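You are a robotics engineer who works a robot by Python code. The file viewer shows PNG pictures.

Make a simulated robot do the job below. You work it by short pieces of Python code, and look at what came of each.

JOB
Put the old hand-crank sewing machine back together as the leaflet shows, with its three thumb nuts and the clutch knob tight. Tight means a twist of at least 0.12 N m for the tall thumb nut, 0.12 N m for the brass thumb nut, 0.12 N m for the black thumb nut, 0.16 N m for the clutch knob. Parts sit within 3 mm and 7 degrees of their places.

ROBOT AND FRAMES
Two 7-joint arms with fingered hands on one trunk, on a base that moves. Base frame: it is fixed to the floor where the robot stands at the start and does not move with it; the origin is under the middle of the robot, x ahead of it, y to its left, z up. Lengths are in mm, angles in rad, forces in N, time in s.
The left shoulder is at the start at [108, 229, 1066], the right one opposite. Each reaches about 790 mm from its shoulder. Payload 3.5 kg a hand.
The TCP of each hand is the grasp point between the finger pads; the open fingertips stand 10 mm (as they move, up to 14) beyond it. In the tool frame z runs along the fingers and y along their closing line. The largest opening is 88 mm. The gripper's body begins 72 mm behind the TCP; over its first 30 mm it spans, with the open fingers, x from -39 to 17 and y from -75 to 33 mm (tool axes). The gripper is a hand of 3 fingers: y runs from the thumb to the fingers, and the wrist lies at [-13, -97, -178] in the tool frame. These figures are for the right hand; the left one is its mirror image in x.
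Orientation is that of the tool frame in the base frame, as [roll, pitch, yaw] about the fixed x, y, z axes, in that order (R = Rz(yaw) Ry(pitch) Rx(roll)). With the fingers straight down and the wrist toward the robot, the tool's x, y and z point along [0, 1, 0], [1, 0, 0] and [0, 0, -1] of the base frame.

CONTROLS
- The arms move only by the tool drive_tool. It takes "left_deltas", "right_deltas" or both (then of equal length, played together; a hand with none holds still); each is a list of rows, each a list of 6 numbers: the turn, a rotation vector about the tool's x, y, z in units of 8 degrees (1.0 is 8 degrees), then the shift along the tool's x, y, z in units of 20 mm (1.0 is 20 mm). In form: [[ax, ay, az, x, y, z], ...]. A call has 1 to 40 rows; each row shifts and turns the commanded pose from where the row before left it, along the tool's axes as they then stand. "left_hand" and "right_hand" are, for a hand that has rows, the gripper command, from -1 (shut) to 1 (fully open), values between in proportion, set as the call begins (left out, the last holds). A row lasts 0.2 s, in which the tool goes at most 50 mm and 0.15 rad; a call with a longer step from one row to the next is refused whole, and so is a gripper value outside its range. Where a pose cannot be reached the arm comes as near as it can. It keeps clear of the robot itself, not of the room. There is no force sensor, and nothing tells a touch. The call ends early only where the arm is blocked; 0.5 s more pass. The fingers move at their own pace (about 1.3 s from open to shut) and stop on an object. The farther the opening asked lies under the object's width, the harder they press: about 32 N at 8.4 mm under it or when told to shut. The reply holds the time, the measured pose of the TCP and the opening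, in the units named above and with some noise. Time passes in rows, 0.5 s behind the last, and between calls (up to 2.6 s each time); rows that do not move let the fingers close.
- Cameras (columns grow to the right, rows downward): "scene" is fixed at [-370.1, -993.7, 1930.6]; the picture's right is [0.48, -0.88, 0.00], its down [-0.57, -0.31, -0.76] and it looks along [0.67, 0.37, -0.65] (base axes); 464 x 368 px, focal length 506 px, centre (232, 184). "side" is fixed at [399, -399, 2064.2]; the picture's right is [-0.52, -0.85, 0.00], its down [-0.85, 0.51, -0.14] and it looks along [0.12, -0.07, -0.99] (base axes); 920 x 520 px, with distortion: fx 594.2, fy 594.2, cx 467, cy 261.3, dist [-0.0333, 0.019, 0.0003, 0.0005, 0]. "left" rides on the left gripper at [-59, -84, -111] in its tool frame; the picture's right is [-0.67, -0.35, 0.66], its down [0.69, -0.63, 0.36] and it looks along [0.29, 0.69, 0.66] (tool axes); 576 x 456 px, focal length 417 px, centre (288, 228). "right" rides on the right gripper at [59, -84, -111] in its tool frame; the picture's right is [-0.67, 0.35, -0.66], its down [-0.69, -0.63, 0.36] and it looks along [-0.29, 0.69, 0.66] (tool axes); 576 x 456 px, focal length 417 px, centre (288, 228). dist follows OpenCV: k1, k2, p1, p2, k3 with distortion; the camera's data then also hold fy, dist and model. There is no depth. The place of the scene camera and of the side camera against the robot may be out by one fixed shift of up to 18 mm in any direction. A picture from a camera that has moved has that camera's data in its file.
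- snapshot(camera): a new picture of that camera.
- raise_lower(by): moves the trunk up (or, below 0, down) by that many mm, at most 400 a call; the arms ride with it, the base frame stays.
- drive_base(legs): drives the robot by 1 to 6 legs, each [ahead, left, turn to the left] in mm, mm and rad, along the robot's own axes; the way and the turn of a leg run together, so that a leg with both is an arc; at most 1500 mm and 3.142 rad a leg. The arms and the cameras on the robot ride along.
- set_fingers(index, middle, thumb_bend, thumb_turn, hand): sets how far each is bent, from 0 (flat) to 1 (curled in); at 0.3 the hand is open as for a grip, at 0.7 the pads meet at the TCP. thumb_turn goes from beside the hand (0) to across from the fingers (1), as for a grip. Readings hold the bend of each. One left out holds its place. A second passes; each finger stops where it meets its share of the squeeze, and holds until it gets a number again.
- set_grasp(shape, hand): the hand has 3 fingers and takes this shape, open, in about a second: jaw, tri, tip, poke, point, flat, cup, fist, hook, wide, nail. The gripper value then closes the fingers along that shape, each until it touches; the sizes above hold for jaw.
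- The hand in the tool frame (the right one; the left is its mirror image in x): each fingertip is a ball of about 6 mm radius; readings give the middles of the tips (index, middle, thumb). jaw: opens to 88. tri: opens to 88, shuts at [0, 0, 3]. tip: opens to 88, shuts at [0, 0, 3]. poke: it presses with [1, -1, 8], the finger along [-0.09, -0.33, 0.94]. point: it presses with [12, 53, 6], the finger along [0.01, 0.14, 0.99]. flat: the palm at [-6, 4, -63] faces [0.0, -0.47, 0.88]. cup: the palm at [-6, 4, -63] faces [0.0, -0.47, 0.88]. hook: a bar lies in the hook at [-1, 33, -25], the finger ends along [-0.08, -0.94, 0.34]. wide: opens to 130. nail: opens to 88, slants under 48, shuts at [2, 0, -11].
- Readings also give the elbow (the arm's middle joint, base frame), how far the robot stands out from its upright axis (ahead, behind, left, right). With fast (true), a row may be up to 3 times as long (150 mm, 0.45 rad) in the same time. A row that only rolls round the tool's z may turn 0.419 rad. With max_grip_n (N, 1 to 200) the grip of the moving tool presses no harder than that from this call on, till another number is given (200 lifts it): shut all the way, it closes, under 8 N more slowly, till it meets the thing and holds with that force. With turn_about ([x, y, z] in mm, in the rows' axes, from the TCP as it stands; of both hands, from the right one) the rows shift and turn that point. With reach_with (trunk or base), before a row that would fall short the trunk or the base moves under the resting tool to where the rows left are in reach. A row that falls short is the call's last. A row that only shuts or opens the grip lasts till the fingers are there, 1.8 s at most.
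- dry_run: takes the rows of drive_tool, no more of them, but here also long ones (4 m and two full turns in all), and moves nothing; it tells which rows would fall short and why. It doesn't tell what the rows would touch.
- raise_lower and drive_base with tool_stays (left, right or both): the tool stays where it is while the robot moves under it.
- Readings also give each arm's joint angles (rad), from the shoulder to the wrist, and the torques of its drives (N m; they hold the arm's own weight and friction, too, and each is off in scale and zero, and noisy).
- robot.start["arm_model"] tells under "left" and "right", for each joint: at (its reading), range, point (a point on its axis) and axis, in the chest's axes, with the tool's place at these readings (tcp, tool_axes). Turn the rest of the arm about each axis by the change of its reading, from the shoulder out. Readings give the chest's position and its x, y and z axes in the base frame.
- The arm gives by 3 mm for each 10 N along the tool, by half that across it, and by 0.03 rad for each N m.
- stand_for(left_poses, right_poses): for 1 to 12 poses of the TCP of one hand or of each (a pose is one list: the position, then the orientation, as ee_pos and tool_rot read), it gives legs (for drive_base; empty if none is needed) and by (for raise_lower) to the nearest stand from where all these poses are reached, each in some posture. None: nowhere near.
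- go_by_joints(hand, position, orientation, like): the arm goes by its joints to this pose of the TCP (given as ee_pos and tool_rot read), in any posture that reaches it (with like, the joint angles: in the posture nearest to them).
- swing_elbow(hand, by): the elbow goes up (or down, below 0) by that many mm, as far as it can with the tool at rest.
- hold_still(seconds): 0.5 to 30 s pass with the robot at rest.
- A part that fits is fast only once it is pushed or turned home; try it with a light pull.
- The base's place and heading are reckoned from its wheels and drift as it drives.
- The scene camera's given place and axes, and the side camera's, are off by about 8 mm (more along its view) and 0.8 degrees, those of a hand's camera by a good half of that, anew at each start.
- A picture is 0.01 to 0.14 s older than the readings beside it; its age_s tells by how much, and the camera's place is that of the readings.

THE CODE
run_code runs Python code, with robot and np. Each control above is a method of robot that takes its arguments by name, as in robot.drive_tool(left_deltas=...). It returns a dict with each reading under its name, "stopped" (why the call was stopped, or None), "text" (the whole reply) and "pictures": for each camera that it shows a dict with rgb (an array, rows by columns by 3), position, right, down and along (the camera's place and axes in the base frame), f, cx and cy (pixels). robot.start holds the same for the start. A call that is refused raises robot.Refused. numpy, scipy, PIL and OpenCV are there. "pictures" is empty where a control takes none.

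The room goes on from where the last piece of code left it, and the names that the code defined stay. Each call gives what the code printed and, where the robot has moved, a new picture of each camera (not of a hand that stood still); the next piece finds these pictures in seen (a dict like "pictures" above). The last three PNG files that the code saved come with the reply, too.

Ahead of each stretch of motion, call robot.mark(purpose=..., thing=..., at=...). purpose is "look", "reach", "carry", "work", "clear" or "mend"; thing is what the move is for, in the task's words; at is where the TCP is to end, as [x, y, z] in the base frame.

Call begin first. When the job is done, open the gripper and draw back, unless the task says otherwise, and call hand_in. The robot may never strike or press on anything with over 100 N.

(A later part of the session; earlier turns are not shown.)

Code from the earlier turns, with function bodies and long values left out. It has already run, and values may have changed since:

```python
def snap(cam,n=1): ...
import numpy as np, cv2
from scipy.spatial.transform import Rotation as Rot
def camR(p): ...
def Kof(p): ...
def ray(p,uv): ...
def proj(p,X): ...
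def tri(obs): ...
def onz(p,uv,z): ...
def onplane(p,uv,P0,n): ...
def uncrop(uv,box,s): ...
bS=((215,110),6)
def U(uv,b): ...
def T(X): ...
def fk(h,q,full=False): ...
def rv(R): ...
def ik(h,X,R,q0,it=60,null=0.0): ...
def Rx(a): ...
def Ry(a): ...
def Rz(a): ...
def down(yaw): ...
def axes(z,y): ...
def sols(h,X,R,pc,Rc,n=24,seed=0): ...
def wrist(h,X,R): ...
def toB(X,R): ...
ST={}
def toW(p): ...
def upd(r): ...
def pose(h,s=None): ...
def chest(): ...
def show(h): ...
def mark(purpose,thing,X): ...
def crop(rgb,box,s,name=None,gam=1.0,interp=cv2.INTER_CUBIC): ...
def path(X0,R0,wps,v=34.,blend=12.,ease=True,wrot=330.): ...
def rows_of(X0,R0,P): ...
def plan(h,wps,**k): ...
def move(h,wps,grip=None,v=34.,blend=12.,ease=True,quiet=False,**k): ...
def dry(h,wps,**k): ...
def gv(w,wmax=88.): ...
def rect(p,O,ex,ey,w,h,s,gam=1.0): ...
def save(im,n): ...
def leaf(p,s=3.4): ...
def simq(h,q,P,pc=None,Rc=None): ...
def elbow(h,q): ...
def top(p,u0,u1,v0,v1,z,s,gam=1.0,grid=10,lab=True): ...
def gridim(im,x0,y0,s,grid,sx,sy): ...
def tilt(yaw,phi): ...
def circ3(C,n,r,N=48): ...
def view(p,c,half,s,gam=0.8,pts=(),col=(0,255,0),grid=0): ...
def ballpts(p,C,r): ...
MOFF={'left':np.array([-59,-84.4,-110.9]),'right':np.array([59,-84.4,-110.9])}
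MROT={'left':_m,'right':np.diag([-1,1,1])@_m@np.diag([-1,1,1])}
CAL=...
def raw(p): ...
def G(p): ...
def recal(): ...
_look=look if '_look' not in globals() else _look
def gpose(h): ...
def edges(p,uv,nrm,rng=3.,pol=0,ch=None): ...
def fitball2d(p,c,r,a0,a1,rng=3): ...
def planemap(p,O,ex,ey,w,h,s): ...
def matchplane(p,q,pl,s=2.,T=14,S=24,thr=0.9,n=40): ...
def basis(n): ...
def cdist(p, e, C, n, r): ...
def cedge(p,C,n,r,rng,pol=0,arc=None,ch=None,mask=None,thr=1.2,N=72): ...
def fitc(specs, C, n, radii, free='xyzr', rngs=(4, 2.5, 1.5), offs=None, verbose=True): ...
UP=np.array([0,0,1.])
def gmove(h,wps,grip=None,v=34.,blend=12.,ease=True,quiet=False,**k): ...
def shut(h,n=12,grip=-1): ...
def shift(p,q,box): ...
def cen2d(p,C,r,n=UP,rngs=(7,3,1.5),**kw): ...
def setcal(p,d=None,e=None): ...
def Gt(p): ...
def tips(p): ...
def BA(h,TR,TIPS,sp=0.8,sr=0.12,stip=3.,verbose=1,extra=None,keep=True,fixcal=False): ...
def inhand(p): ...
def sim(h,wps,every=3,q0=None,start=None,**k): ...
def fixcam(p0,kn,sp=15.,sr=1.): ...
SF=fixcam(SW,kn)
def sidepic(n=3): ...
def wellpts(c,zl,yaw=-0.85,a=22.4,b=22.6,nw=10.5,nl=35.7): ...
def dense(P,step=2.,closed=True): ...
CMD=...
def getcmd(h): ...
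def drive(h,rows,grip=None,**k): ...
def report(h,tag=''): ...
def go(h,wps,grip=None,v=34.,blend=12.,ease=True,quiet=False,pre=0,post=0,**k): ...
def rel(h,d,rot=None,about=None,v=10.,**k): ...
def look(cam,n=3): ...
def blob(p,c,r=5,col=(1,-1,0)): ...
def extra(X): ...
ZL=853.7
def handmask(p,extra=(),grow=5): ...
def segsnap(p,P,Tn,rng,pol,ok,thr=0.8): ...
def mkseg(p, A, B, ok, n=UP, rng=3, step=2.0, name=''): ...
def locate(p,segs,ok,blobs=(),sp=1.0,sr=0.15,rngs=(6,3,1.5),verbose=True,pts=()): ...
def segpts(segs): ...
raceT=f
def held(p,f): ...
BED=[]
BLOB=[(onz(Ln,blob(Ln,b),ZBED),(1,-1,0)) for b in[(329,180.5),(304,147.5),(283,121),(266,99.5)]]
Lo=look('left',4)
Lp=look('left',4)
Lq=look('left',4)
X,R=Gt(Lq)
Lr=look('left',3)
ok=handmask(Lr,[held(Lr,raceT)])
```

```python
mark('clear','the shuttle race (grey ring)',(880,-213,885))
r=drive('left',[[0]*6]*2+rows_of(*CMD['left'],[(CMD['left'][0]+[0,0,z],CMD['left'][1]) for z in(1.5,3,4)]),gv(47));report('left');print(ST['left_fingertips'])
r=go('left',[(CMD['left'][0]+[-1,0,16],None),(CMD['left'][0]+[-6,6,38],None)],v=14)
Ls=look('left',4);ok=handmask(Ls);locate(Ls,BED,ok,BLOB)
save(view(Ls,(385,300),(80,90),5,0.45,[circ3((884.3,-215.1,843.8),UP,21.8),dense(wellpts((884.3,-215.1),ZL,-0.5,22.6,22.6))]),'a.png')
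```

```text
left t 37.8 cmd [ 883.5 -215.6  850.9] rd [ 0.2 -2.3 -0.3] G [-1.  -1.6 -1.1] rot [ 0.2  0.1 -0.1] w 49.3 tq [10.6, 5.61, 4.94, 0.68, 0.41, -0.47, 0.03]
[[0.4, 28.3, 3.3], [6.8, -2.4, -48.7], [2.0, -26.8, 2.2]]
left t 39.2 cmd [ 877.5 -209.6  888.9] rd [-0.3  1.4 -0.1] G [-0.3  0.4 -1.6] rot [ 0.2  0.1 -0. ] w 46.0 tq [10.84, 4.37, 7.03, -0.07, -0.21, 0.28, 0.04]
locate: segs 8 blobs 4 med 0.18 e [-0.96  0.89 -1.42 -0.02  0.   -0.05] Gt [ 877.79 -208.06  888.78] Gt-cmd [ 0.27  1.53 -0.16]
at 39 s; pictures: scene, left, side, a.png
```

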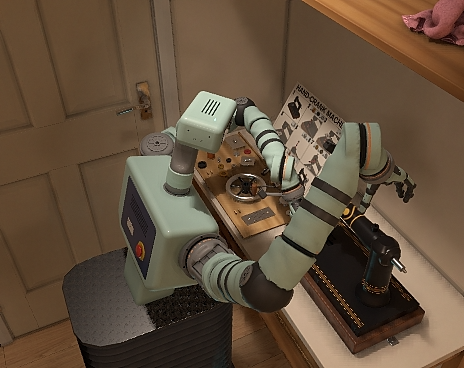

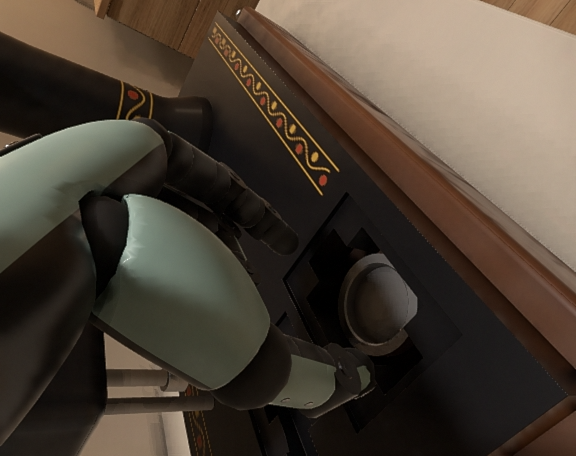

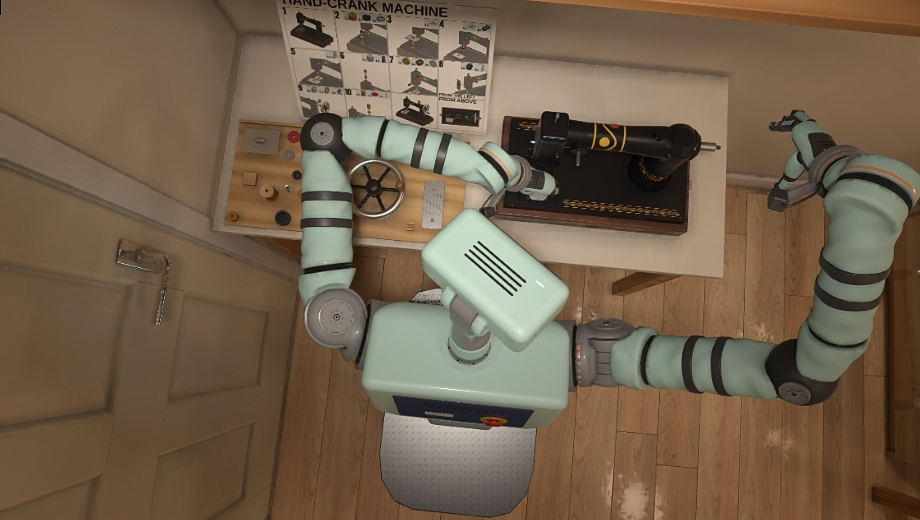

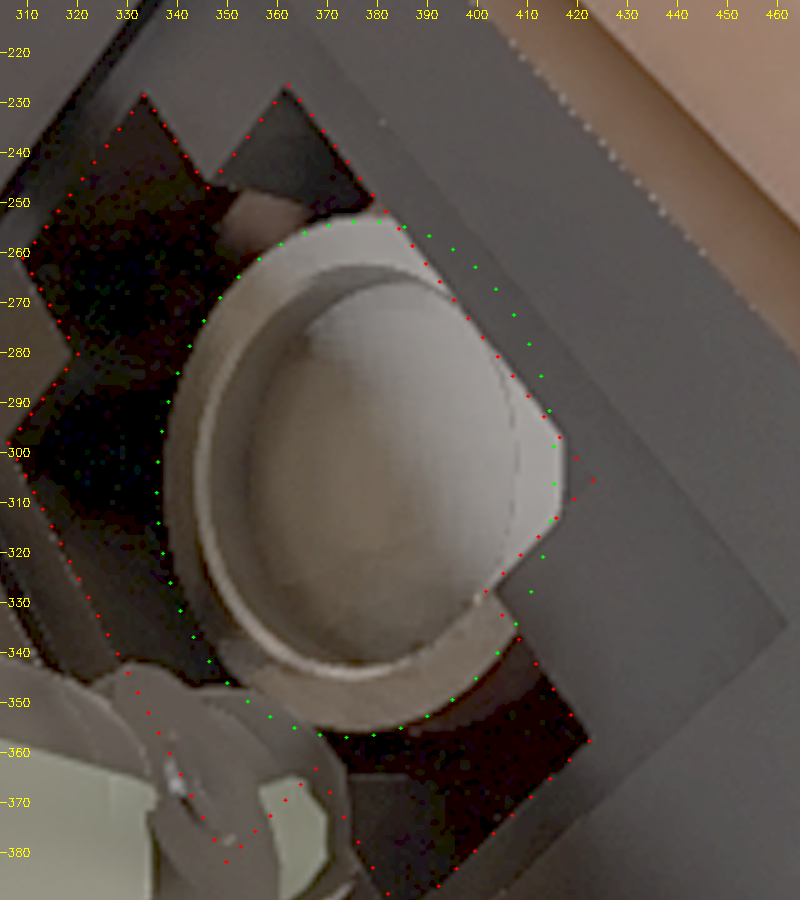

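```python
f=fitc([(Ls,0,dict(pol=-1,arc=[(50,110),(150,275)],mask=ok)),(Ls,1,dict(pol=1,arc=(70,280),mask=ok))],(883.8,-215.3,843.6),UP,[21.8,17.0],offs=[0,-0.8],free='xyzn',rngs=(3,2,1.5))
f=fitc([(Ls,0,dict(pol=-1,arc=[(50,110),(150,275)],mask=ok)),(Ls,1,dict(pol=1,arc=(70,280),mask=ok))],(883.8,-215.3,843.6),UP,[21.8,17.0],offs=[0,-0.8],free='xyr',rngs=(3,2,1.5))
raceW=f
PARTS={}
for n,uv,hh in[('case',(407,645),11),('bobbin',(103,637),13),('slide',(272,190),8),('nplate',(617,243),8),('dog',(842,190),8),('foot',(1043,172),20),('spring',(432,460),20),('tall',(612,398),15),('disc1',(443,267),2),('disc2',(1427,313),2),('tspring',(1140,180),10),('brass',(529,501),8),('face',(1312,568),8),('black',(490,388),8),('wheel',(952,461),25),('washer',(638,533),2),('knob',(1289,263),12),('pin',(1018,228),15),('felt',(473,160),2)]:
    PARTS[n]=onz(SF,U(uv,bS),788.3+hh);print(n,PARTS[n].round(1),end='; ')
print()
for yaw in(-45,-60):
    W=[((880,-120,930),tilt(-88,12)),((940,30,930),tilt(-75,12)),((920,200,920),tilt(-60,12)),((792,325,850),tilt(yaw,12)),((789,328,797),tilt(yaw,12))]
    sim('left',W,blend=50,every=4)
```

```text
C [ 883.72 -215.55  842.79] n [-0.012, -0.0, 1.0] r [21.8 17. ] o [ 0.  -0.8] N [29, 27] med 0.1
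C [ 883.5  -215.07  843.6 ] n  r [21.68 16.83] o [ 0.  -0.8] N [29, 25] med 0.07
case [790.5 328.6 799.3]; bobbin [784.  438.6 801.3]; slide [958.4 401.8 796.3]; nplate [948.5 271.5 796.3]; dog [975.7 190.7 796.3]; foot [984.6 115.3 808.3]; spring [857.6 325.4 808.3]; tall [887.5 264.3 803.3]; disc1 [935.9 336.6 790.3]; disc2 [948.5 -29.3 790.3]; tspring [988.   80.7 798.3]; brass [848.2 291.9 796.3]; face [846.9   4.1 796.3]; black [889.5 311.5 796.3]; wheel [871.5 136.2 813.3]; washer [840.9 252.2 790.3]; knob [960.1  22.6 800.3]; pin [964.1 123.  803.3]; felt [978.1 330.7 790.3]; 
   [ 878. -199.  893.] [ 1.89  0.69 -1.34  1.99  1.64 -1.04  0.48] e0.1 elb [ 871.  184. 1088.]
   [894. -85. 929.] [ 1.86  1.09 -1.27  2.2   1.81 -1.05  0.37] e0.0 elb [ 825.  294. 1111.]
   [934.  42. 929.] [ 1.72  1.47 -1.22  2.21  1.95 -1.01  0.11] e0.0 elb [ 743.  379. 1111.]
   [921. 174. 920.] [ 1.57  1.89 -1.23  2.25  2.12 -0.87 -0.2 ] e0.0 elb [ 627.  422. 1132.]
   [847. 272. 880.] [ 1.47  2.3  -1.47  2.37  2.23 -0.61 -0.62] e0.0 elb [ 511.  408. 1162.]
   [790. 327. 807.] [ 1.53  2.41 -1.92  2.35  2.24 -0.39 -1.03] e0.0 elb [ 472.  400. 1153.]
   [789. 328. 797.] [ 1.54  2.39 -1.96  2.34  2.22 -0.36 -1.06] e0.0 elb [ 477.  403. 1150.]
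rows 22 max dq 0.13 margin [1.07 0.11 0.6  0.13 0.58 1.81 1.94] maxerr 0.1
   [ 878. -199.  893.] [ 1.89  0.69 -1.34  1.99  1.64 -1.04  0.48] e0.1 elb [ 871.  184. 1088.]
   [894. -85. 929.] [ 1.86  1.09 -1.27  2.2   1.81 -1.05  0.37] e0.0 elb [ 825.  294. 1111.]
   [934.  42. 929.] [ 1.72  1.47 -1.22  2.21  1.95 -1.01  0.11] e0.0 elb [ 743.  379. 1111.]
   [921. 174. 920.] [ 1.57  1.89 -1.23  2.25  2.12 -0.88 -0.21] e0.0 elb [ 627.  422. 1131.]
   [847. 272. 880.] [ 1.5   2.28 -1.5   2.31  2.42 -0.71 -0.87] e0.0 elb [ 516.  411. 1157.]
   [790. 327. 807.] [ 1.6   2.38 -1.95  2.25  2.55 -0.63 -1.4 ] e0.0 elb [ 481.  407. 1143.]
   [789. 328. 797.] [ 1.61  2.36 -1.99  2.24  2.55 -0.59 -1.44] e0.0 elb [ 486.  409. 1141.]
rows 22 max dq 0.19 margin [1.07 0.16 0.57 0.2  0.3  1.81 1.56] maxerr 0.1
at 39 s; pictures: none, as the robot has not moved
```

```python
Rc_=tilt(-55,12)
mark('reach','the bobbin case (black)',(790,329,838))
r=go('left',[((880,-120,930),tilt(-88,12)),((935,30,930),tilt(-75,12)),((915,200,920),tilt(-62,12)),((800,320,865),Rc_),((790,329,838),Rc_)],blend=40,grip=gv(46))
p=Lt=look('left',4)
f=fitc([(p,0,dict(pol=1,arc=(100,270)))],(790.5,328.6,799),UP,[16.3],free='xy',rngs=(8,3,1.5))
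save(view(p,proj(p,f['C']),(80,80),6,0.45,[f['rings'][0],circ3(np.r_[f['C'][:2],788.3],UP,16.3)]),'a.png')
```

```text
left t 44.3 cmd [790. 329. 838.] rd [ 0.5  0.7 -1. ] G [ 1.3  1.5 -1.8] rot [-0.   0.3 -0.1] w 45.7 tq [0.31, 2.28, 5.47, -0.06, 0.23, 0.21, 0.06]
     elb [ 463.  399. 1152.] q [ 1.59  2.45 -1.84  2.29  2.51 -0.68 -1.21]
C [788.16 329.27 799.  ] n  r [16.3] o  N [35] med 0.06
at 44 s; pictures: scene, left, side, a.png
```

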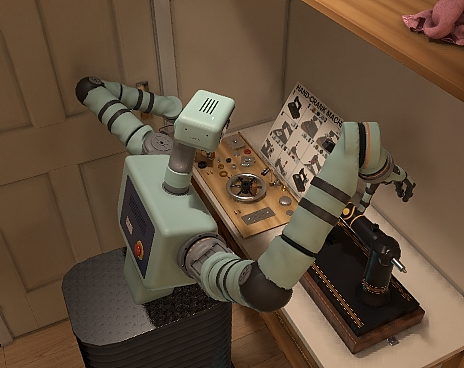

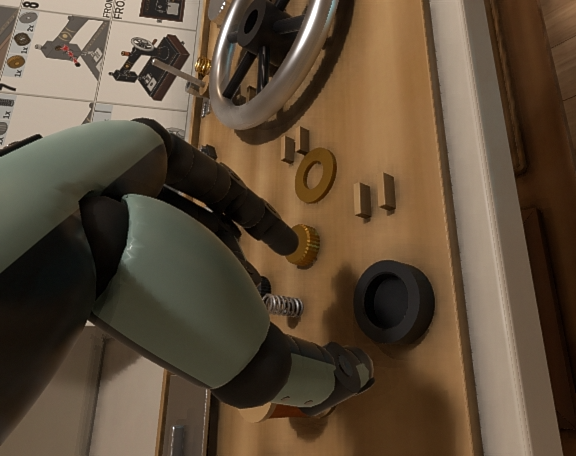

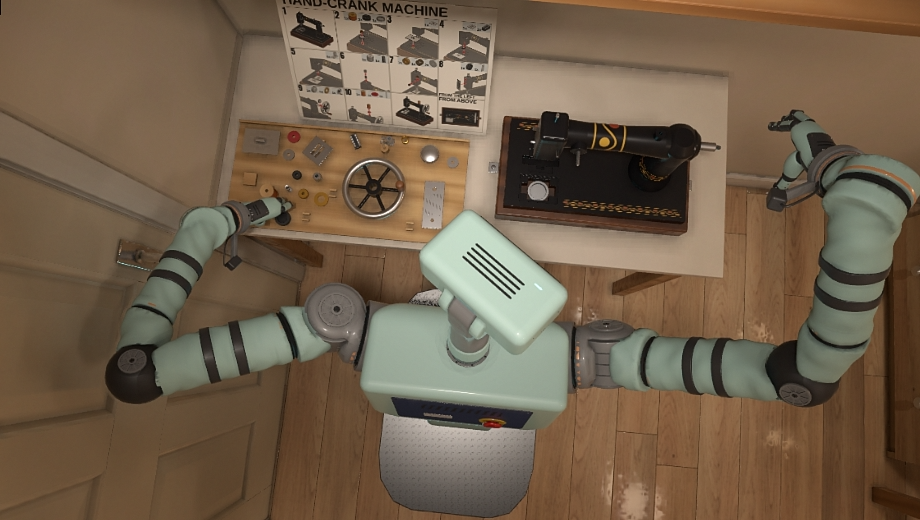

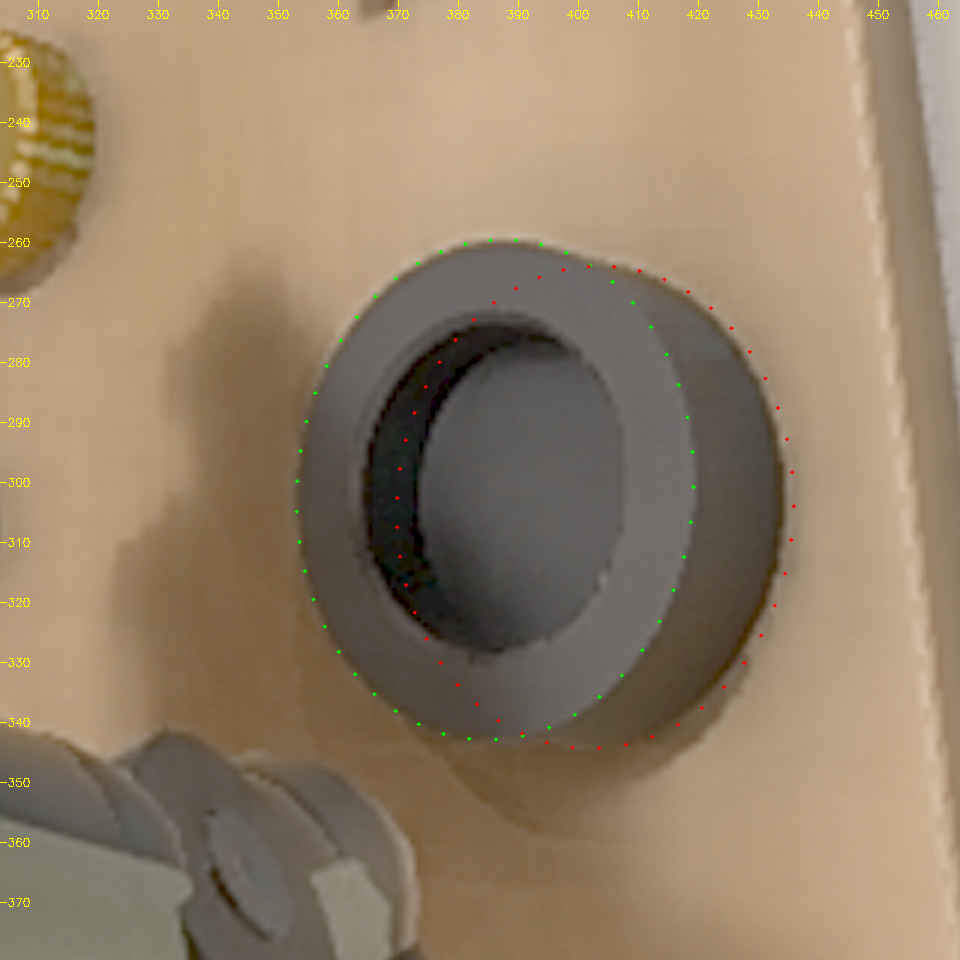

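```python
lib11=r'''
def blendpose(p,wc=0.4):
    h=p['cam'];Xg,Rg=G(p);Xr,Rr=pose(h,p['st']);Xc,Rc=p['cmd'];w=(1-wc)/2
    X=wc*Xc+w*(Xg+Xr);R=Rot.from_matrix(np.array([Rc,Rg,Rr])).mean([wc+1e-9,w,w]).as_matrix()
    p['pos00'],p['R00']=p['pos0'],p['R0'];p['pos0']=X+R@MOFF[h];p['R0']=MROT[h]@R.T;p['e']=None;setcal(p);return p
def look(cam,n=3,wc=0.4):
    p=_look(cam,n)
    if cam in CAL:
        setcal(p);p['cmd']=CMD.get(cam);blendpose(p,wc)
    return p
def tocmd(p,X):
    # command position that puts the true tool at X, by the offset seen in picture p
    return np.array(X,float)-(Gt(p)[0]-p['cmd'][0])
def shut(h,n=12,grip=-1):
    r=drive(h,[[0]*6],grip,max_grip_n=n); print('width',ST[h+'_width'],ST[h+'_fingertips']); return r
'''
open('lib11.py','w').write(lib11); exec(lib11)
blendpose(Lt);p=Lt
f=fitc([(p,0,dict(pol=1,arc=(100,270))),(p,0,dict(pol=-1,arc=(-40,60))),(p,1,dict(pol=1,arc=(-60,50))),(p,2,dict(pol=1,arc=(130,250)))],(788.2,329.3,798.3),UP,[16.3,16.3,10.8],offs=[0,-10,-0.8],free='xyro',rngs=(5,3,1.5))
caseW=f
Pg=np.r_[f['C'][:2],796.2]
mark('reach','the bobbin case (black)',Pg+[0,0,3])
r=go('left',[(tocmd(p,Pg-3.3*Rc_[:,2]),Rc_)],v=14)
r=shut('left',12)
mark('carry','the bobbin case (black)',(800,320,860))
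r=rel('left',(0,0,30),v=14)
p=Lu=look('left',4);q=inhand(p);nT=Rc_.T@UP
f=fitc([(q,0,dict(pol=0,arc=[(150,200),(265,290)])),(q,0,dict(pol=0,arc=(-40,20))),(q,1,dict(pol=1,arc=(-60,20))),(q,2,dict(pol=1,arc=(140,250)))],(0.3,0,1),nT,[16.3,16.3,10.8],offs=[0,-9.5,-0.8],free='xzro',rngs=(6,3,1.5))
save(view(q,(320,295),(65,70),6,0.45,f['rings']),'a.png')
```

```text
C [788.75 328.17 798.3 ] n  r [16.55 16.4  10.82] o [  0.   -10.04  -0.39] N [35, 17, 19, 22] med 0.07
left t 45.8 cmd [787.7 327.1 800.3] rd [ 1.6  1.6 -0.4] G [0.2 1.  0.1] rot [-0.1  0.3 -0.4] w 45.7 tq [0.67, 3.27, 5.17, 0.39, 0.17, 0.17, 0.06]
width 29.3 [[-1.0, 18.0, 3.1], [7.5, -3.6, -43.8], [-0.2, -21.0, 2.1]]
left t 48.9 cmd [787.7 327.1 830.3] rd [ 0.3  1.4 -0.6] G [-0.3  2.2 -1.4] rot [ 0.   0.3 -0.3] w 28.7 tq [0.55, 2.94, 5.23, -0.03, 0.26, 0.24, 0.01]
C [0.94 0.   1.88] n  r [16.56 16.44 10.97] o [  0.   -10.22  -0.53] N [15, 9, 13, 17] med 0.09
at 49 s; pictures: scene, left, side, a.png
```

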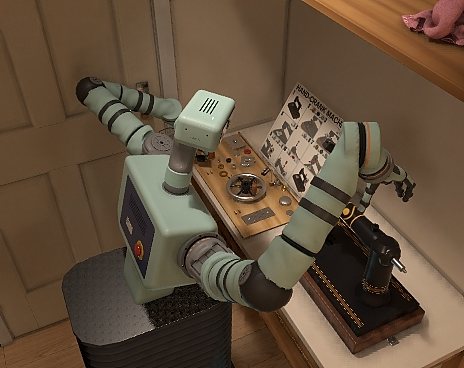

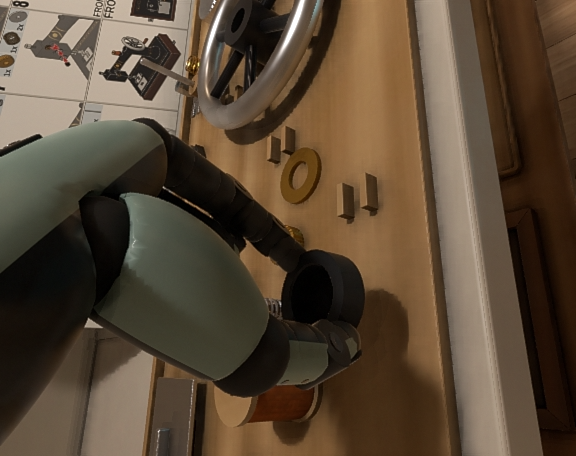

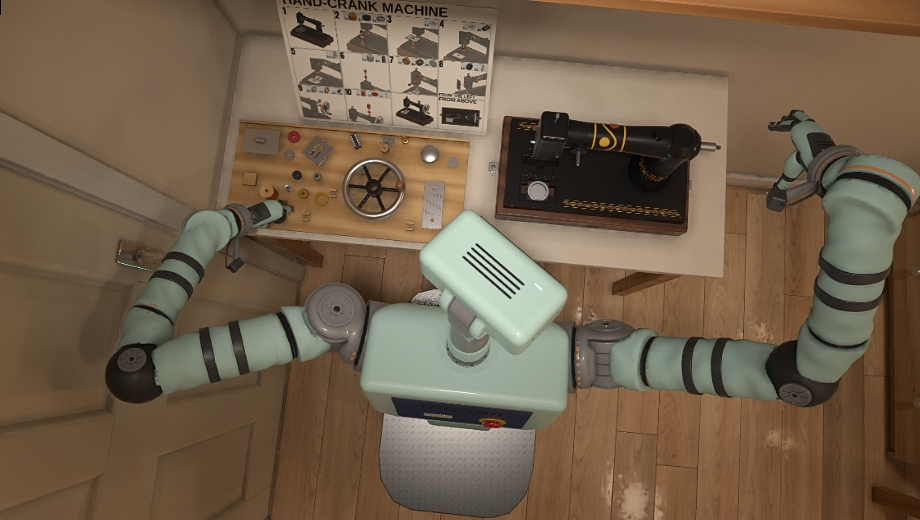

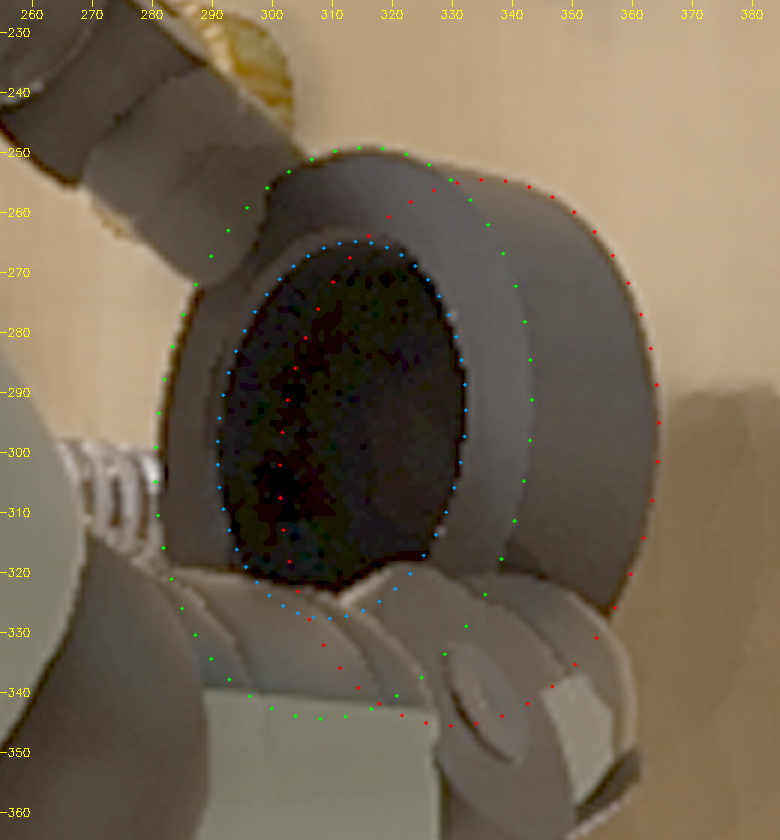

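```python
mark('carry','the bobbin case (black) into the shuttle race',(883,-215,864))
Rw=tilt(-90.5,12)
r=go('left',[((800,320,875),Rc_),((915,200,920),tilt(-62,12)),((935,30,930),tilt(-75,12)),((880,-120,930),tilt(-88,12)),((880,-200,895),Rw),((882.5,-215.5,864),Rw)],blend=30)
p=Lv=look('left',4);q=inhand(p);print(ST['left_fingertips'])
caseT=fitc([(q,0,dict(pol=0,arc=[(150,200),(265,290)])),(q,0,dict(pol=0,arc=(-40,20))),(q,1,dict(pol=0,arc=(-60,20))),(q,2,dict(pol=1,arc=(140,250)))],(0.45,-0.7,0.95),nT,[16.45,16.35,10.9],offs=[0,-10.15,-0.5],free='xz',rngs=(2,1.5,1.5))
ok=handmask(p,[held(p,caseT)]);locate(p,BED,ok,BLOB,sp=0.6,sr=0.1)
X,R=Gt(p);print('case top',X+R@caseT['C'])
f=fitc([(p,0,dict(pol=-1,arc=[(50,110),(150,275)],mask=ok)),(p,1,dict(pol=1,arc=(70,280),mask=ok))],raceW['C'],UP,raceW['r'],offs=[0,-0.8],free='xy',rngs=(3,2,1.5))
save(view(p,(335,295),(75,80),6,0.45,[held(p,caseT)[::2],np.concatenate(raceW['rings'])]),'a.png')
```

```text
left t 53.8 cmd [ 882.5 -215.5  864. ] rd [0.5 0.2 1.7] G [0.7 1.3 1.1] rot [0.2 0.1 0.2] w 26.9 tq [11.1, 3.19, 7.06, -0.03, -0.2, 0.35, 0.08]
     elb [ 874.  169. 1058.] q [ 1.8   0.6  -1.32  1.94  1.54 -1.08  0.5 ]
[[0.5, 18.2, 3.5], [7.4, -2.0, -49.1], [0.0, -20.9, 1.8]]
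C [ 1.08 -0.7   1.32] n  r [16.45 16.35 10.9 ] o [  0.   -10.15  -0.5 ] N [13, 9, 13, 17] med 0.18
locate: segs 8 blobs 4 med 0.29 e [-0.65  0.4  -0.37  0.1  -0.05 -0.1 ] Gt [ 883.47 -214.53  865.36] Gt-cmd [0.97 0.97 1.36]
case top [ 884.81 -213.83  864.3 ]
C [ 883.56 -214.97  843.6 ] n  r [21.68 16.83] o [ 0.  -0.8] N [7, 0] med 0.07
at 54 s; pictures: scene, left, side, a.png
```

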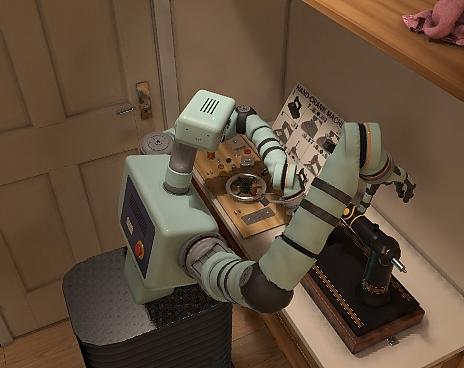

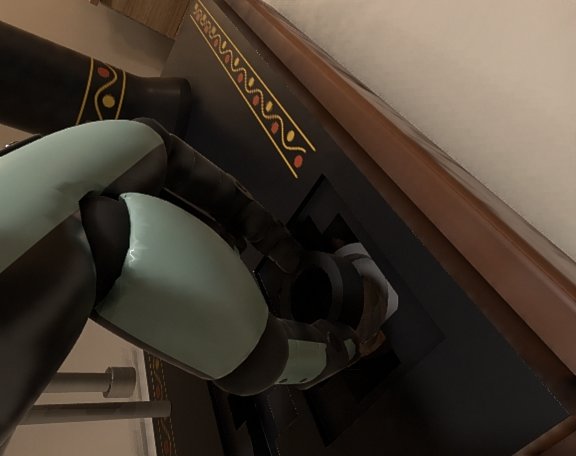

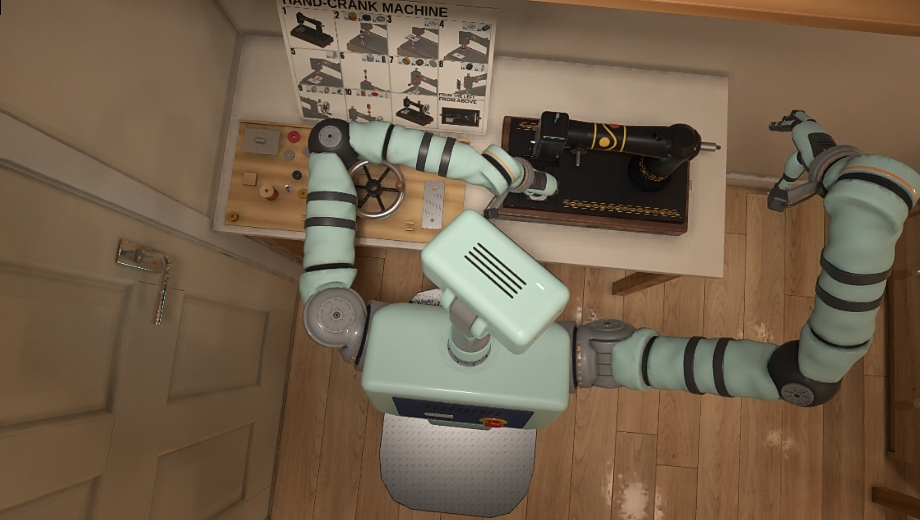

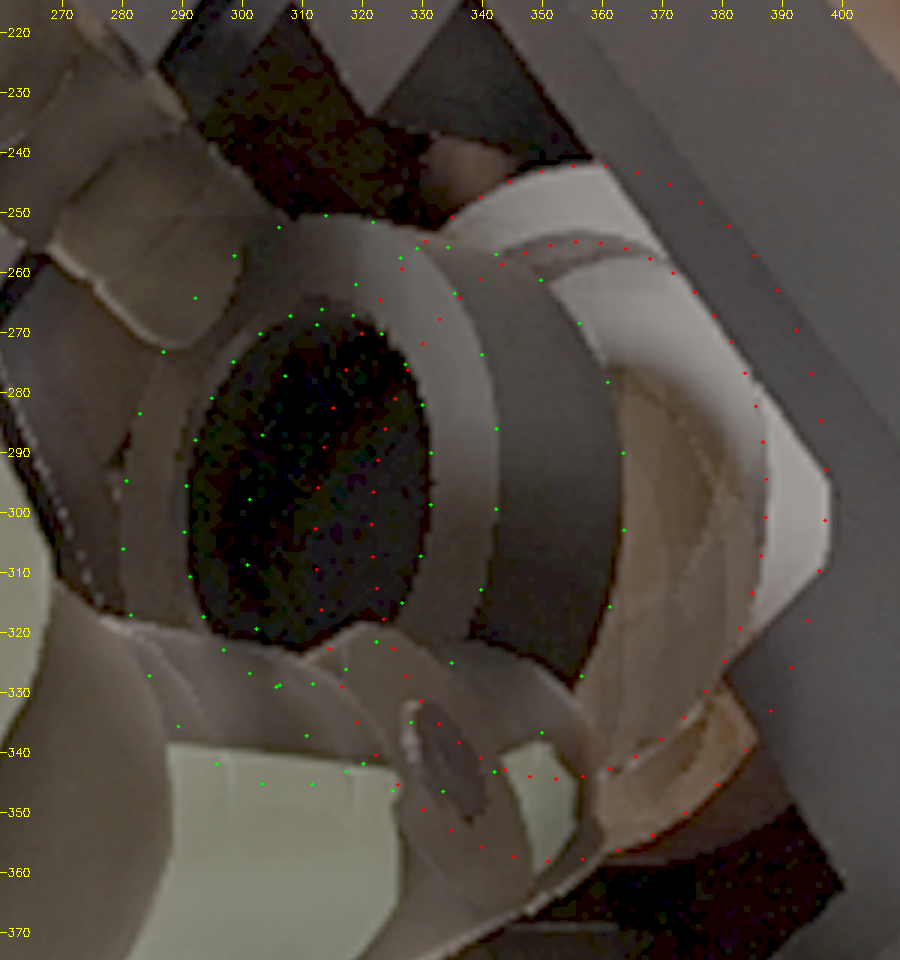

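```python
X0=CMD['left'][0]
r=go('left',[(X0+[-1.25,-1.2,-6],None),(X0+[-1.25,-1.2,-12.5],None)],v=4,blend=0)
p=Lw=look('left',4,wc=0.2);q=inhand(p);print(ST['left_fingertips'])
c2=fitc([(q,0,dict(pol=0,arc=[(150,200),(265,290)])),(q,0,dict(pol=0,arc=(-40,20))),(q,2,dict(pol=1,arc=(140,250)))],caseT['C'],nT,[16.45,16.35,10.9],offs=[0,-10.15,-0.5],free='xz',rngs=(2,1.5,1.5))
ok=handmask(p,[held(p,c2)]);locate(p,BED,ok,BLOB,sp=0.6,sr=0.1)
X,R=Gt(p);print('case top',X+R@c2['C'])
save(view(p,(325,295),(65,70),6,0.45,[held(p,c2)[::2],np.concatenate(raceW['rings'])[::2]]),'a.png')
```

```text
left t 55.9 cmd [ 881.2 -216.7  851.5] rd [-0.   1.6  0.8] G [-0.6  1.8 -0.1] rot [0.3 0.1 0.2] w 27.0 tq [11.09, 4.0, 6.4, 0.64, 0.06, 0.13, 0.03]
     elb [ 874.  167. 1051.] q [ 1.78  0.59 -1.34  1.95  1.5  -1.07  0.51]
[[0.5, 18.2, 3.5], [7.4, -2.0, -49.1], [-0.7, -20.0, 1.8]]
C [ 1.01 -0.7   0.88] n  r [16.45 16.35 10.9 ] o [  0.   -10.15  -0.5 ] N [12, 9, 17] med 0.25
locate: segs 6 blobs 4 med 0.27 e [-0.28  0.87 -0.38  0.06 -0.03 -0.05] Gt [ 881.72 -214.47  851.97] Gt-cmd [0.47 2.23 0.47]
case top [ 882.89 -213.77  851.33]
at 56 s; pictures: scene, left, side, a.png
```

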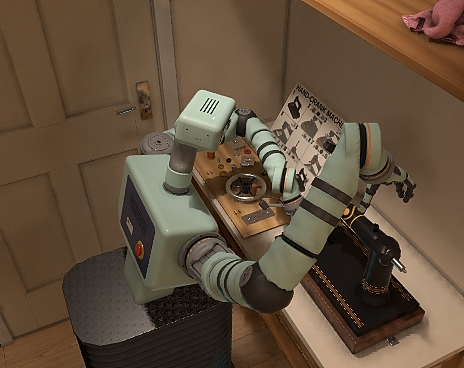

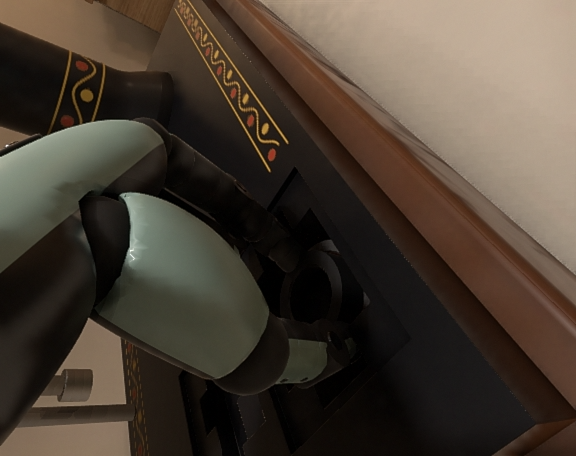

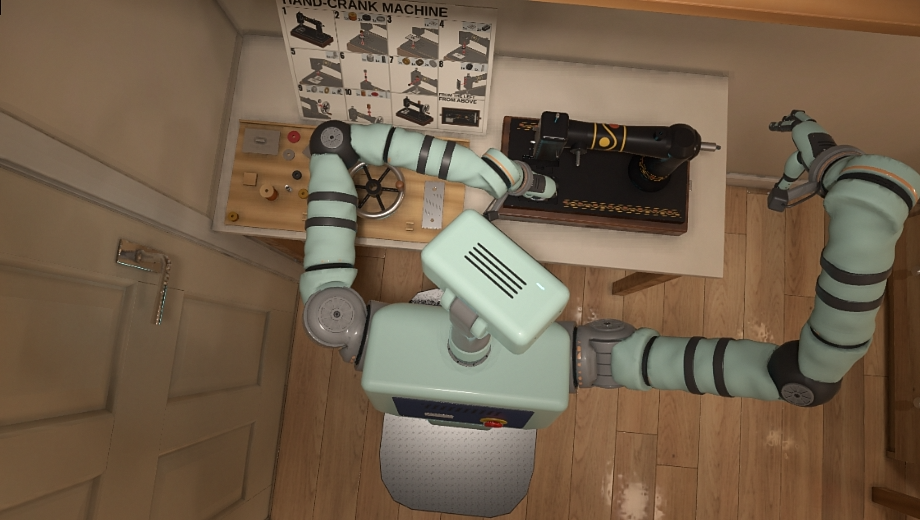

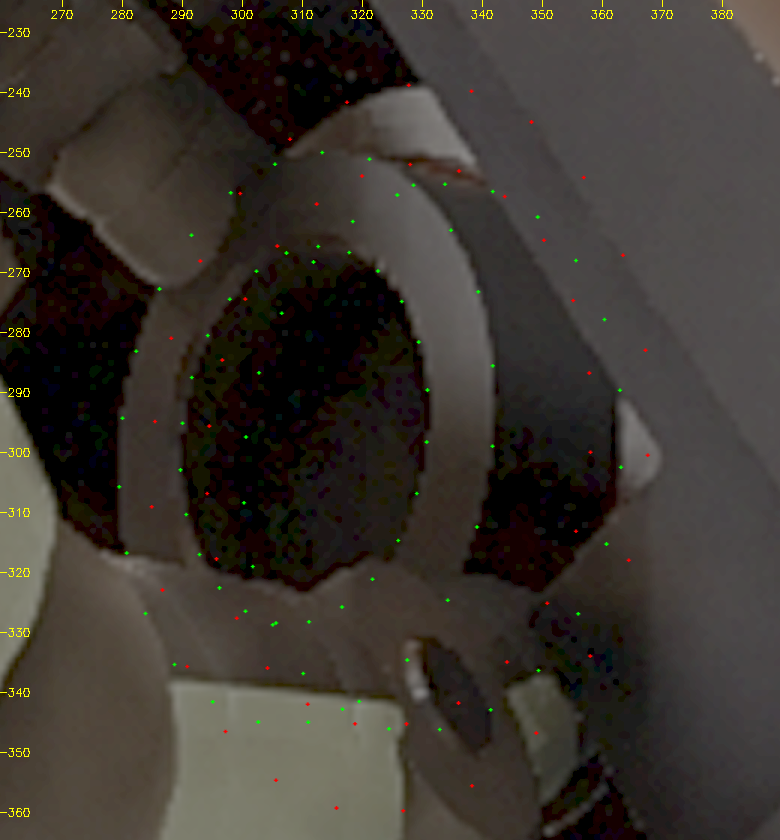

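```python
X0=CMD['left'][0]
r=go('left',[(X0+[1.7,-1.7,0.3],None),(X0+[1.8,-1.8,-1.5],None)],v=1.3,blend=0)
p=Lx=look('left',4,wc=0.2);q=inhand(p);print(ST['left_fingertips'])
c2=fitc([(q,0,dict(pol=0,arc=[(150,200),(265,290)])),(q,0,dict(pol=0,arc=(-40,20))),(q,2,dict(pol=1,arc=(140,250)))],caseT['C'],nT,[16.45,16.35,10.9],offs=[0,-10.15,-0.5],free='xz',rngs=(2,1.5,1.5))
ok=handmask(p,[held(p,c2)]);locate(p,BED,ok,BLOB,sp=0.6,sr=0.1)
X,R=Gt(p);print('case top',X+R@c2['C'])
save(view(p,(325,295),(65,70),6,0.45,[held(p,c2)[::2],np.concatenate(raceW['rings'])[::2]]),'a.png')
```

```text
left t 57.2 cmd [ 883.  -218.5  850. ] rd [ 0.3 -0.4  0.5] G [0.  1.1 0.2] rot [0.2 0.1 0.2] w 27.0 tq [10.63, 3.91, 6.33, 0.91, -0.07, 0.27, 0.02]
     elb [ 875.  167. 1049.] q [ 1.77  0.59 -1.34  1.93  1.5  -1.06  0.5 ]
[[0.5, 18.2, 3.5], [7.4, -2.0, -49.1], [-0.7, -20.0, 1.8]]
C [ 0.74 -0.7   1.19] n  r [16.45 16.35 10.9 ] o [  0.   -10.15  -0.5 ] N [14, 9, 16] med 0.11
locate: segs 6 blobs 4 med 0.28 e [-0.19  0.73 -0.45  0.08 -0.04 -0.04] Gt [ 883.73 -217.32  850.46] Gt-cmd [0.68 1.18 0.46]
case top [ 884.7  -216.62  849.46]
at 57 s; pictures: scene, left, side, a.png
```

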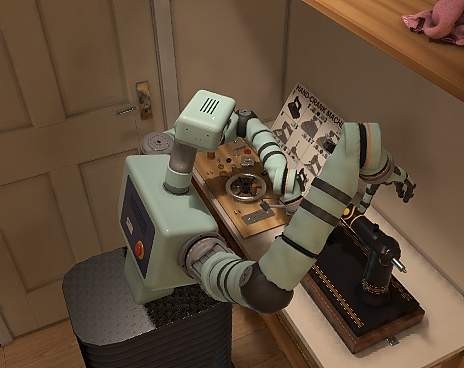

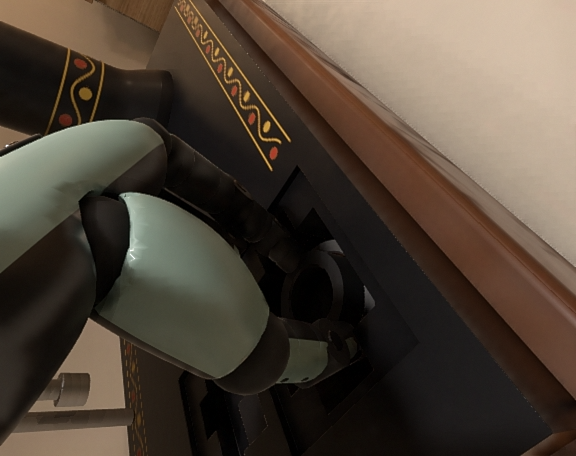

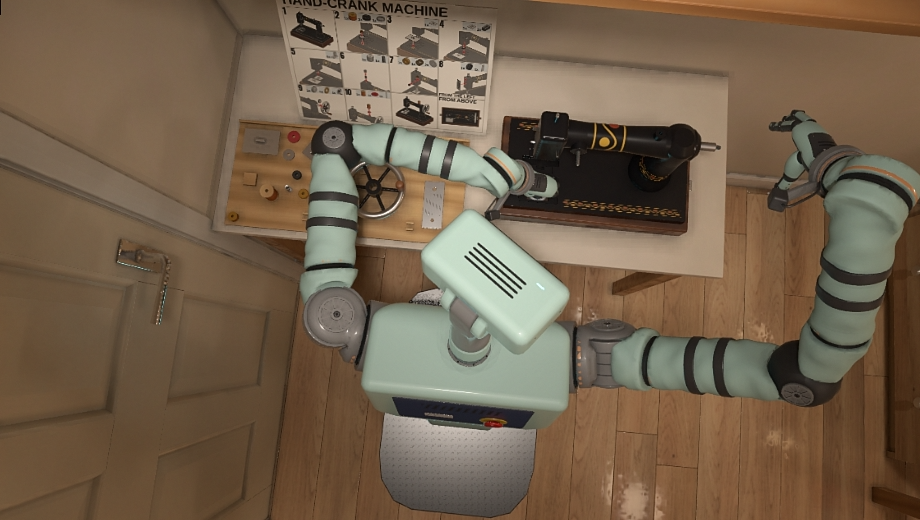

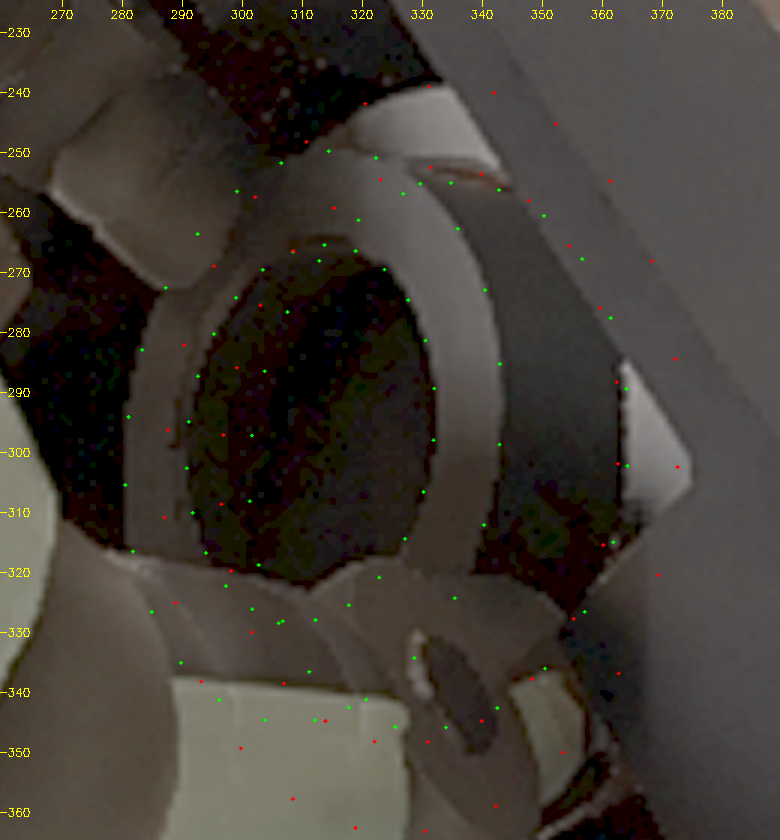

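```python
mark('clear','the bobbin case (black)',(877,-211,885))
X0,R0=CMD['left']
r=drive('left',[[0]*6]*2+rows_of(X0,R0,[(X0+[0,0,z],R0) for z in(1,2.5)]),gv(39));report('left')
r=go('left',[(CMD['left'][0]+[0,0,15],None),(CMD['left'][0]+[-6,7,34],None)],v=14)
p=Ly=look('left',4);ok=handmask(p);locate(p,BED,ok,BLOB,sp=0.6,sr=0.1)
f=fitc([(p,0,dict(pol=-1,arc=[(50,110),(150,275)],mask=ok))],raceW['C'],UP,[21.68],free='xy',rngs=(3,2,1.5))
save(view(p,(375,300),(65,70),6,0.42,[circ3(np.r_[f['C'][:2],847.7],UP,16.4),circ3(np.r_[f['C'][:2],847.2],UP,10.9),f['rings'][0]]),'a.png')
```

```text
left t 59.2 cmd [ 883.  -218.5  852.5] rd [-0.2  0.4 -0.6] G [ 0.7  1.6 -1. ] rot [0.2 0.1 0.2] w 39.0 tq [11.41, 4.11, 7.19, 0.69, -0.05, 0.27, 0.01]
left t 60.6 cmd [ 877.  -211.5  886.5] rd [ 0.6 -0.9 -0.8] G [ 0.4 -0.5 -1.8] rot [0.2 0.1 0.2] w 39.0 tq [11.6, 3.25, 7.19, -0.12, -0.05, 0.23, -0.01]
locate: segs 8 blobs 4 med 0.14 e [-0.03  0.73 -0.83  0.06 -0.03 -0.03] Gt [ 877.64 -210.74  886.  ] Gt-cmd [ 0.59  0.76 -0.5 ]
C [ 883.22 -214.83  843.6 ] n  r [21.68] o  N [28] med 0.08
at 61 s; pictures: scene, left, side, a.png
```

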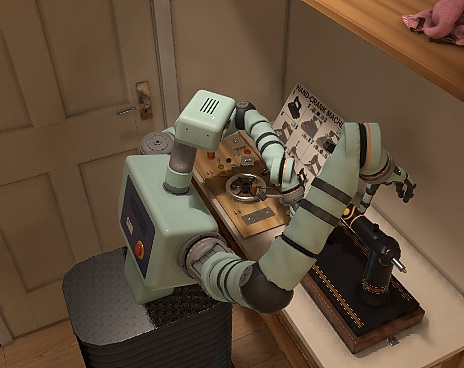

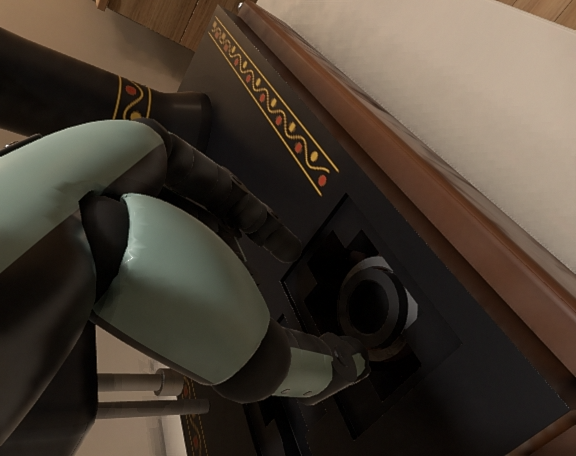

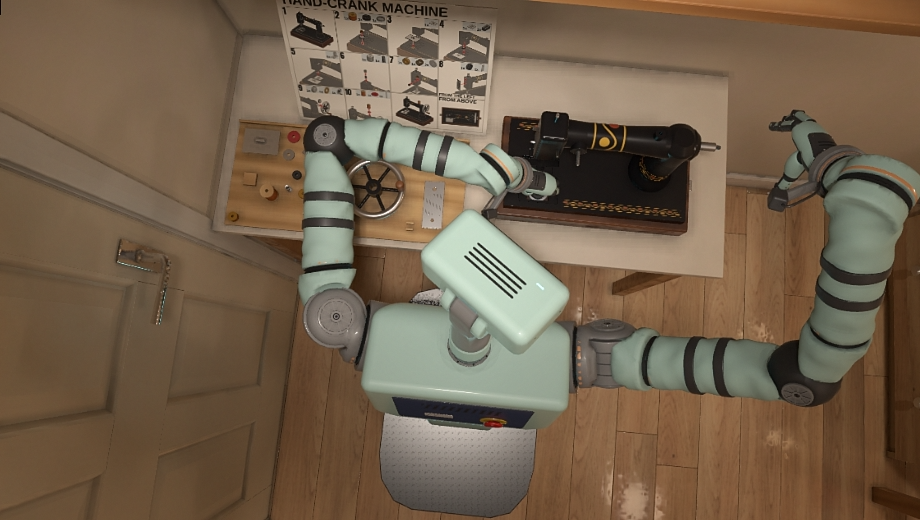

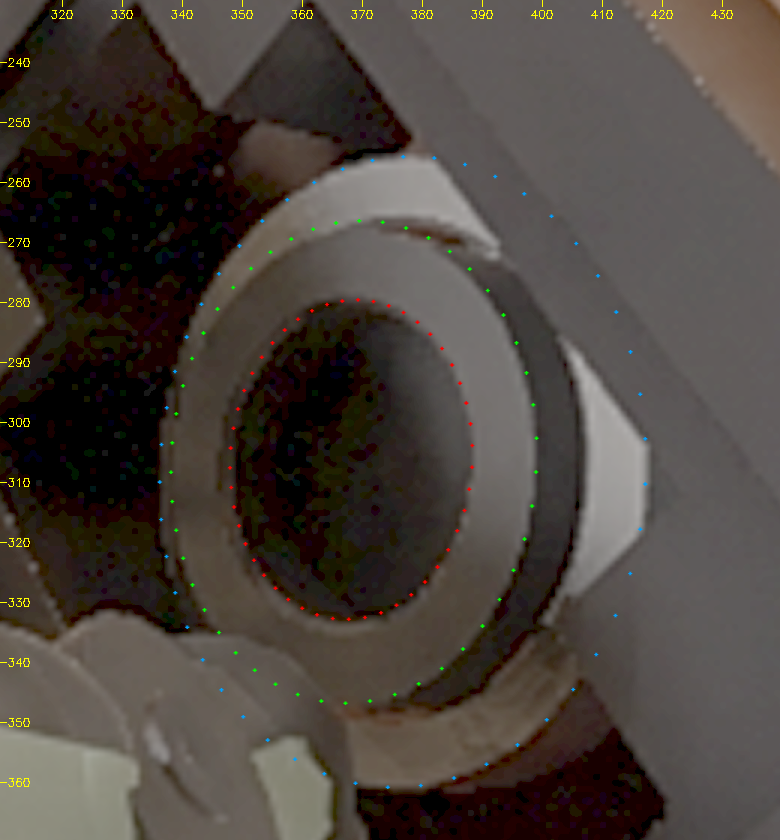

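```python
caseW=fitc([(p,0,dict(pol=0,arc=[(-50,70)],mask=ok)),(p,1,dict(pol=1,arc=(-60,80),mask=ok))],(883.2,-214.8,847.7),UP,[16.4,11.0],offs=[0,0],free='xyr',rngs=(2,1.5,1.5))
Rb_=tilt(28,12)
W=[((880,-120,930),tilt(-88,12)),((945,30,930),tilt(-75,12)),((960,200,925),tilt(-30,12)),((880,380,900),tilt(15,12)),((790,434,860),Rb_),((785,437,840),Rb_)]
sim('left',W+[((785,438,801),Rb_)],blend=40,every=6)
mark('reach','the bobbin',(785,437,840))
r=go('left',W,blend=40,grip=gv(34))
p=Lz=look('left',4)
f=fitc([(p,0,dict(pol=-1,ch=(0.5,0.5,-1)))],(783.5,438,801),UP,[10.3],free='xyr',rngs=(8,3,1.5))
save(view(p,proj(p,f['C']),(60,60),7,0.55,[f['rings'][0],circ3(np.r_[f['C'][:2],788.3],UP,10.3)]),'a.png')
```

```text
C [ 883.31 -214.48  847.7 ] n  r [16.08 11.12] o [0. 0.] N [20, 24] med 0.08
   [ 878. -203.  890.] [ 1.84  0.66 -1.3   1.98  1.61 -1.1   0.5 ] e0.1 elb [ 872.  180. 1075.]
   [918. -32. 930.] [ 1.74  1.23 -1.18  2.2   1.87 -1.08  0.26] e0.0 elb [ 796.  334. 1100.]
   [953. 115. 927.] [ 1.63  1.64 -1.18  2.24  1.79 -1.03  0.41] e0.0 elb [ 697.  403. 1117.]
   [939. 248. 918.] [ 1.55  1.94 -1.24  2.29  1.59 -1.06  0.85] e0.0 elb [ 610.  422. 1138.]
   [870. 382. 895.] [ 1.43  2.26 -1.38  2.32  1.42 -1.05  1.23] e0.0 elb [ 523.  410. 1165.]
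   [785. 438. 801.] [ 1.41  2.34 -1.85  2.35  0.83 -0.85  1.61] e0.0 elb [ 494.  404. 1164.]
rows 31 max dq 0.15 margin [1.12 0.14 0.72 0.13 0.94 1.76 1.39] maxerr 0.1
left t 66.9 cmd [785. 437. 840.] rd [-0.   0.6  0.6] G [-1.3  1.9 -0.6] rot [ 0.1  0.3 -0.2] w 35.1 tq [0.43, 4.22, 5.3, -0.72, -0.19, -0.02, -0.02]
     elb [ 468.  389. 1176.] q [ 1.4   2.45 -1.7   2.38  1.06 -0.87  1.42]
C [782.93 435.69 801.  ] n  r [10.15] o  N [72] med 0.06
at 67 s; pictures: scene, left, side, a.png
```

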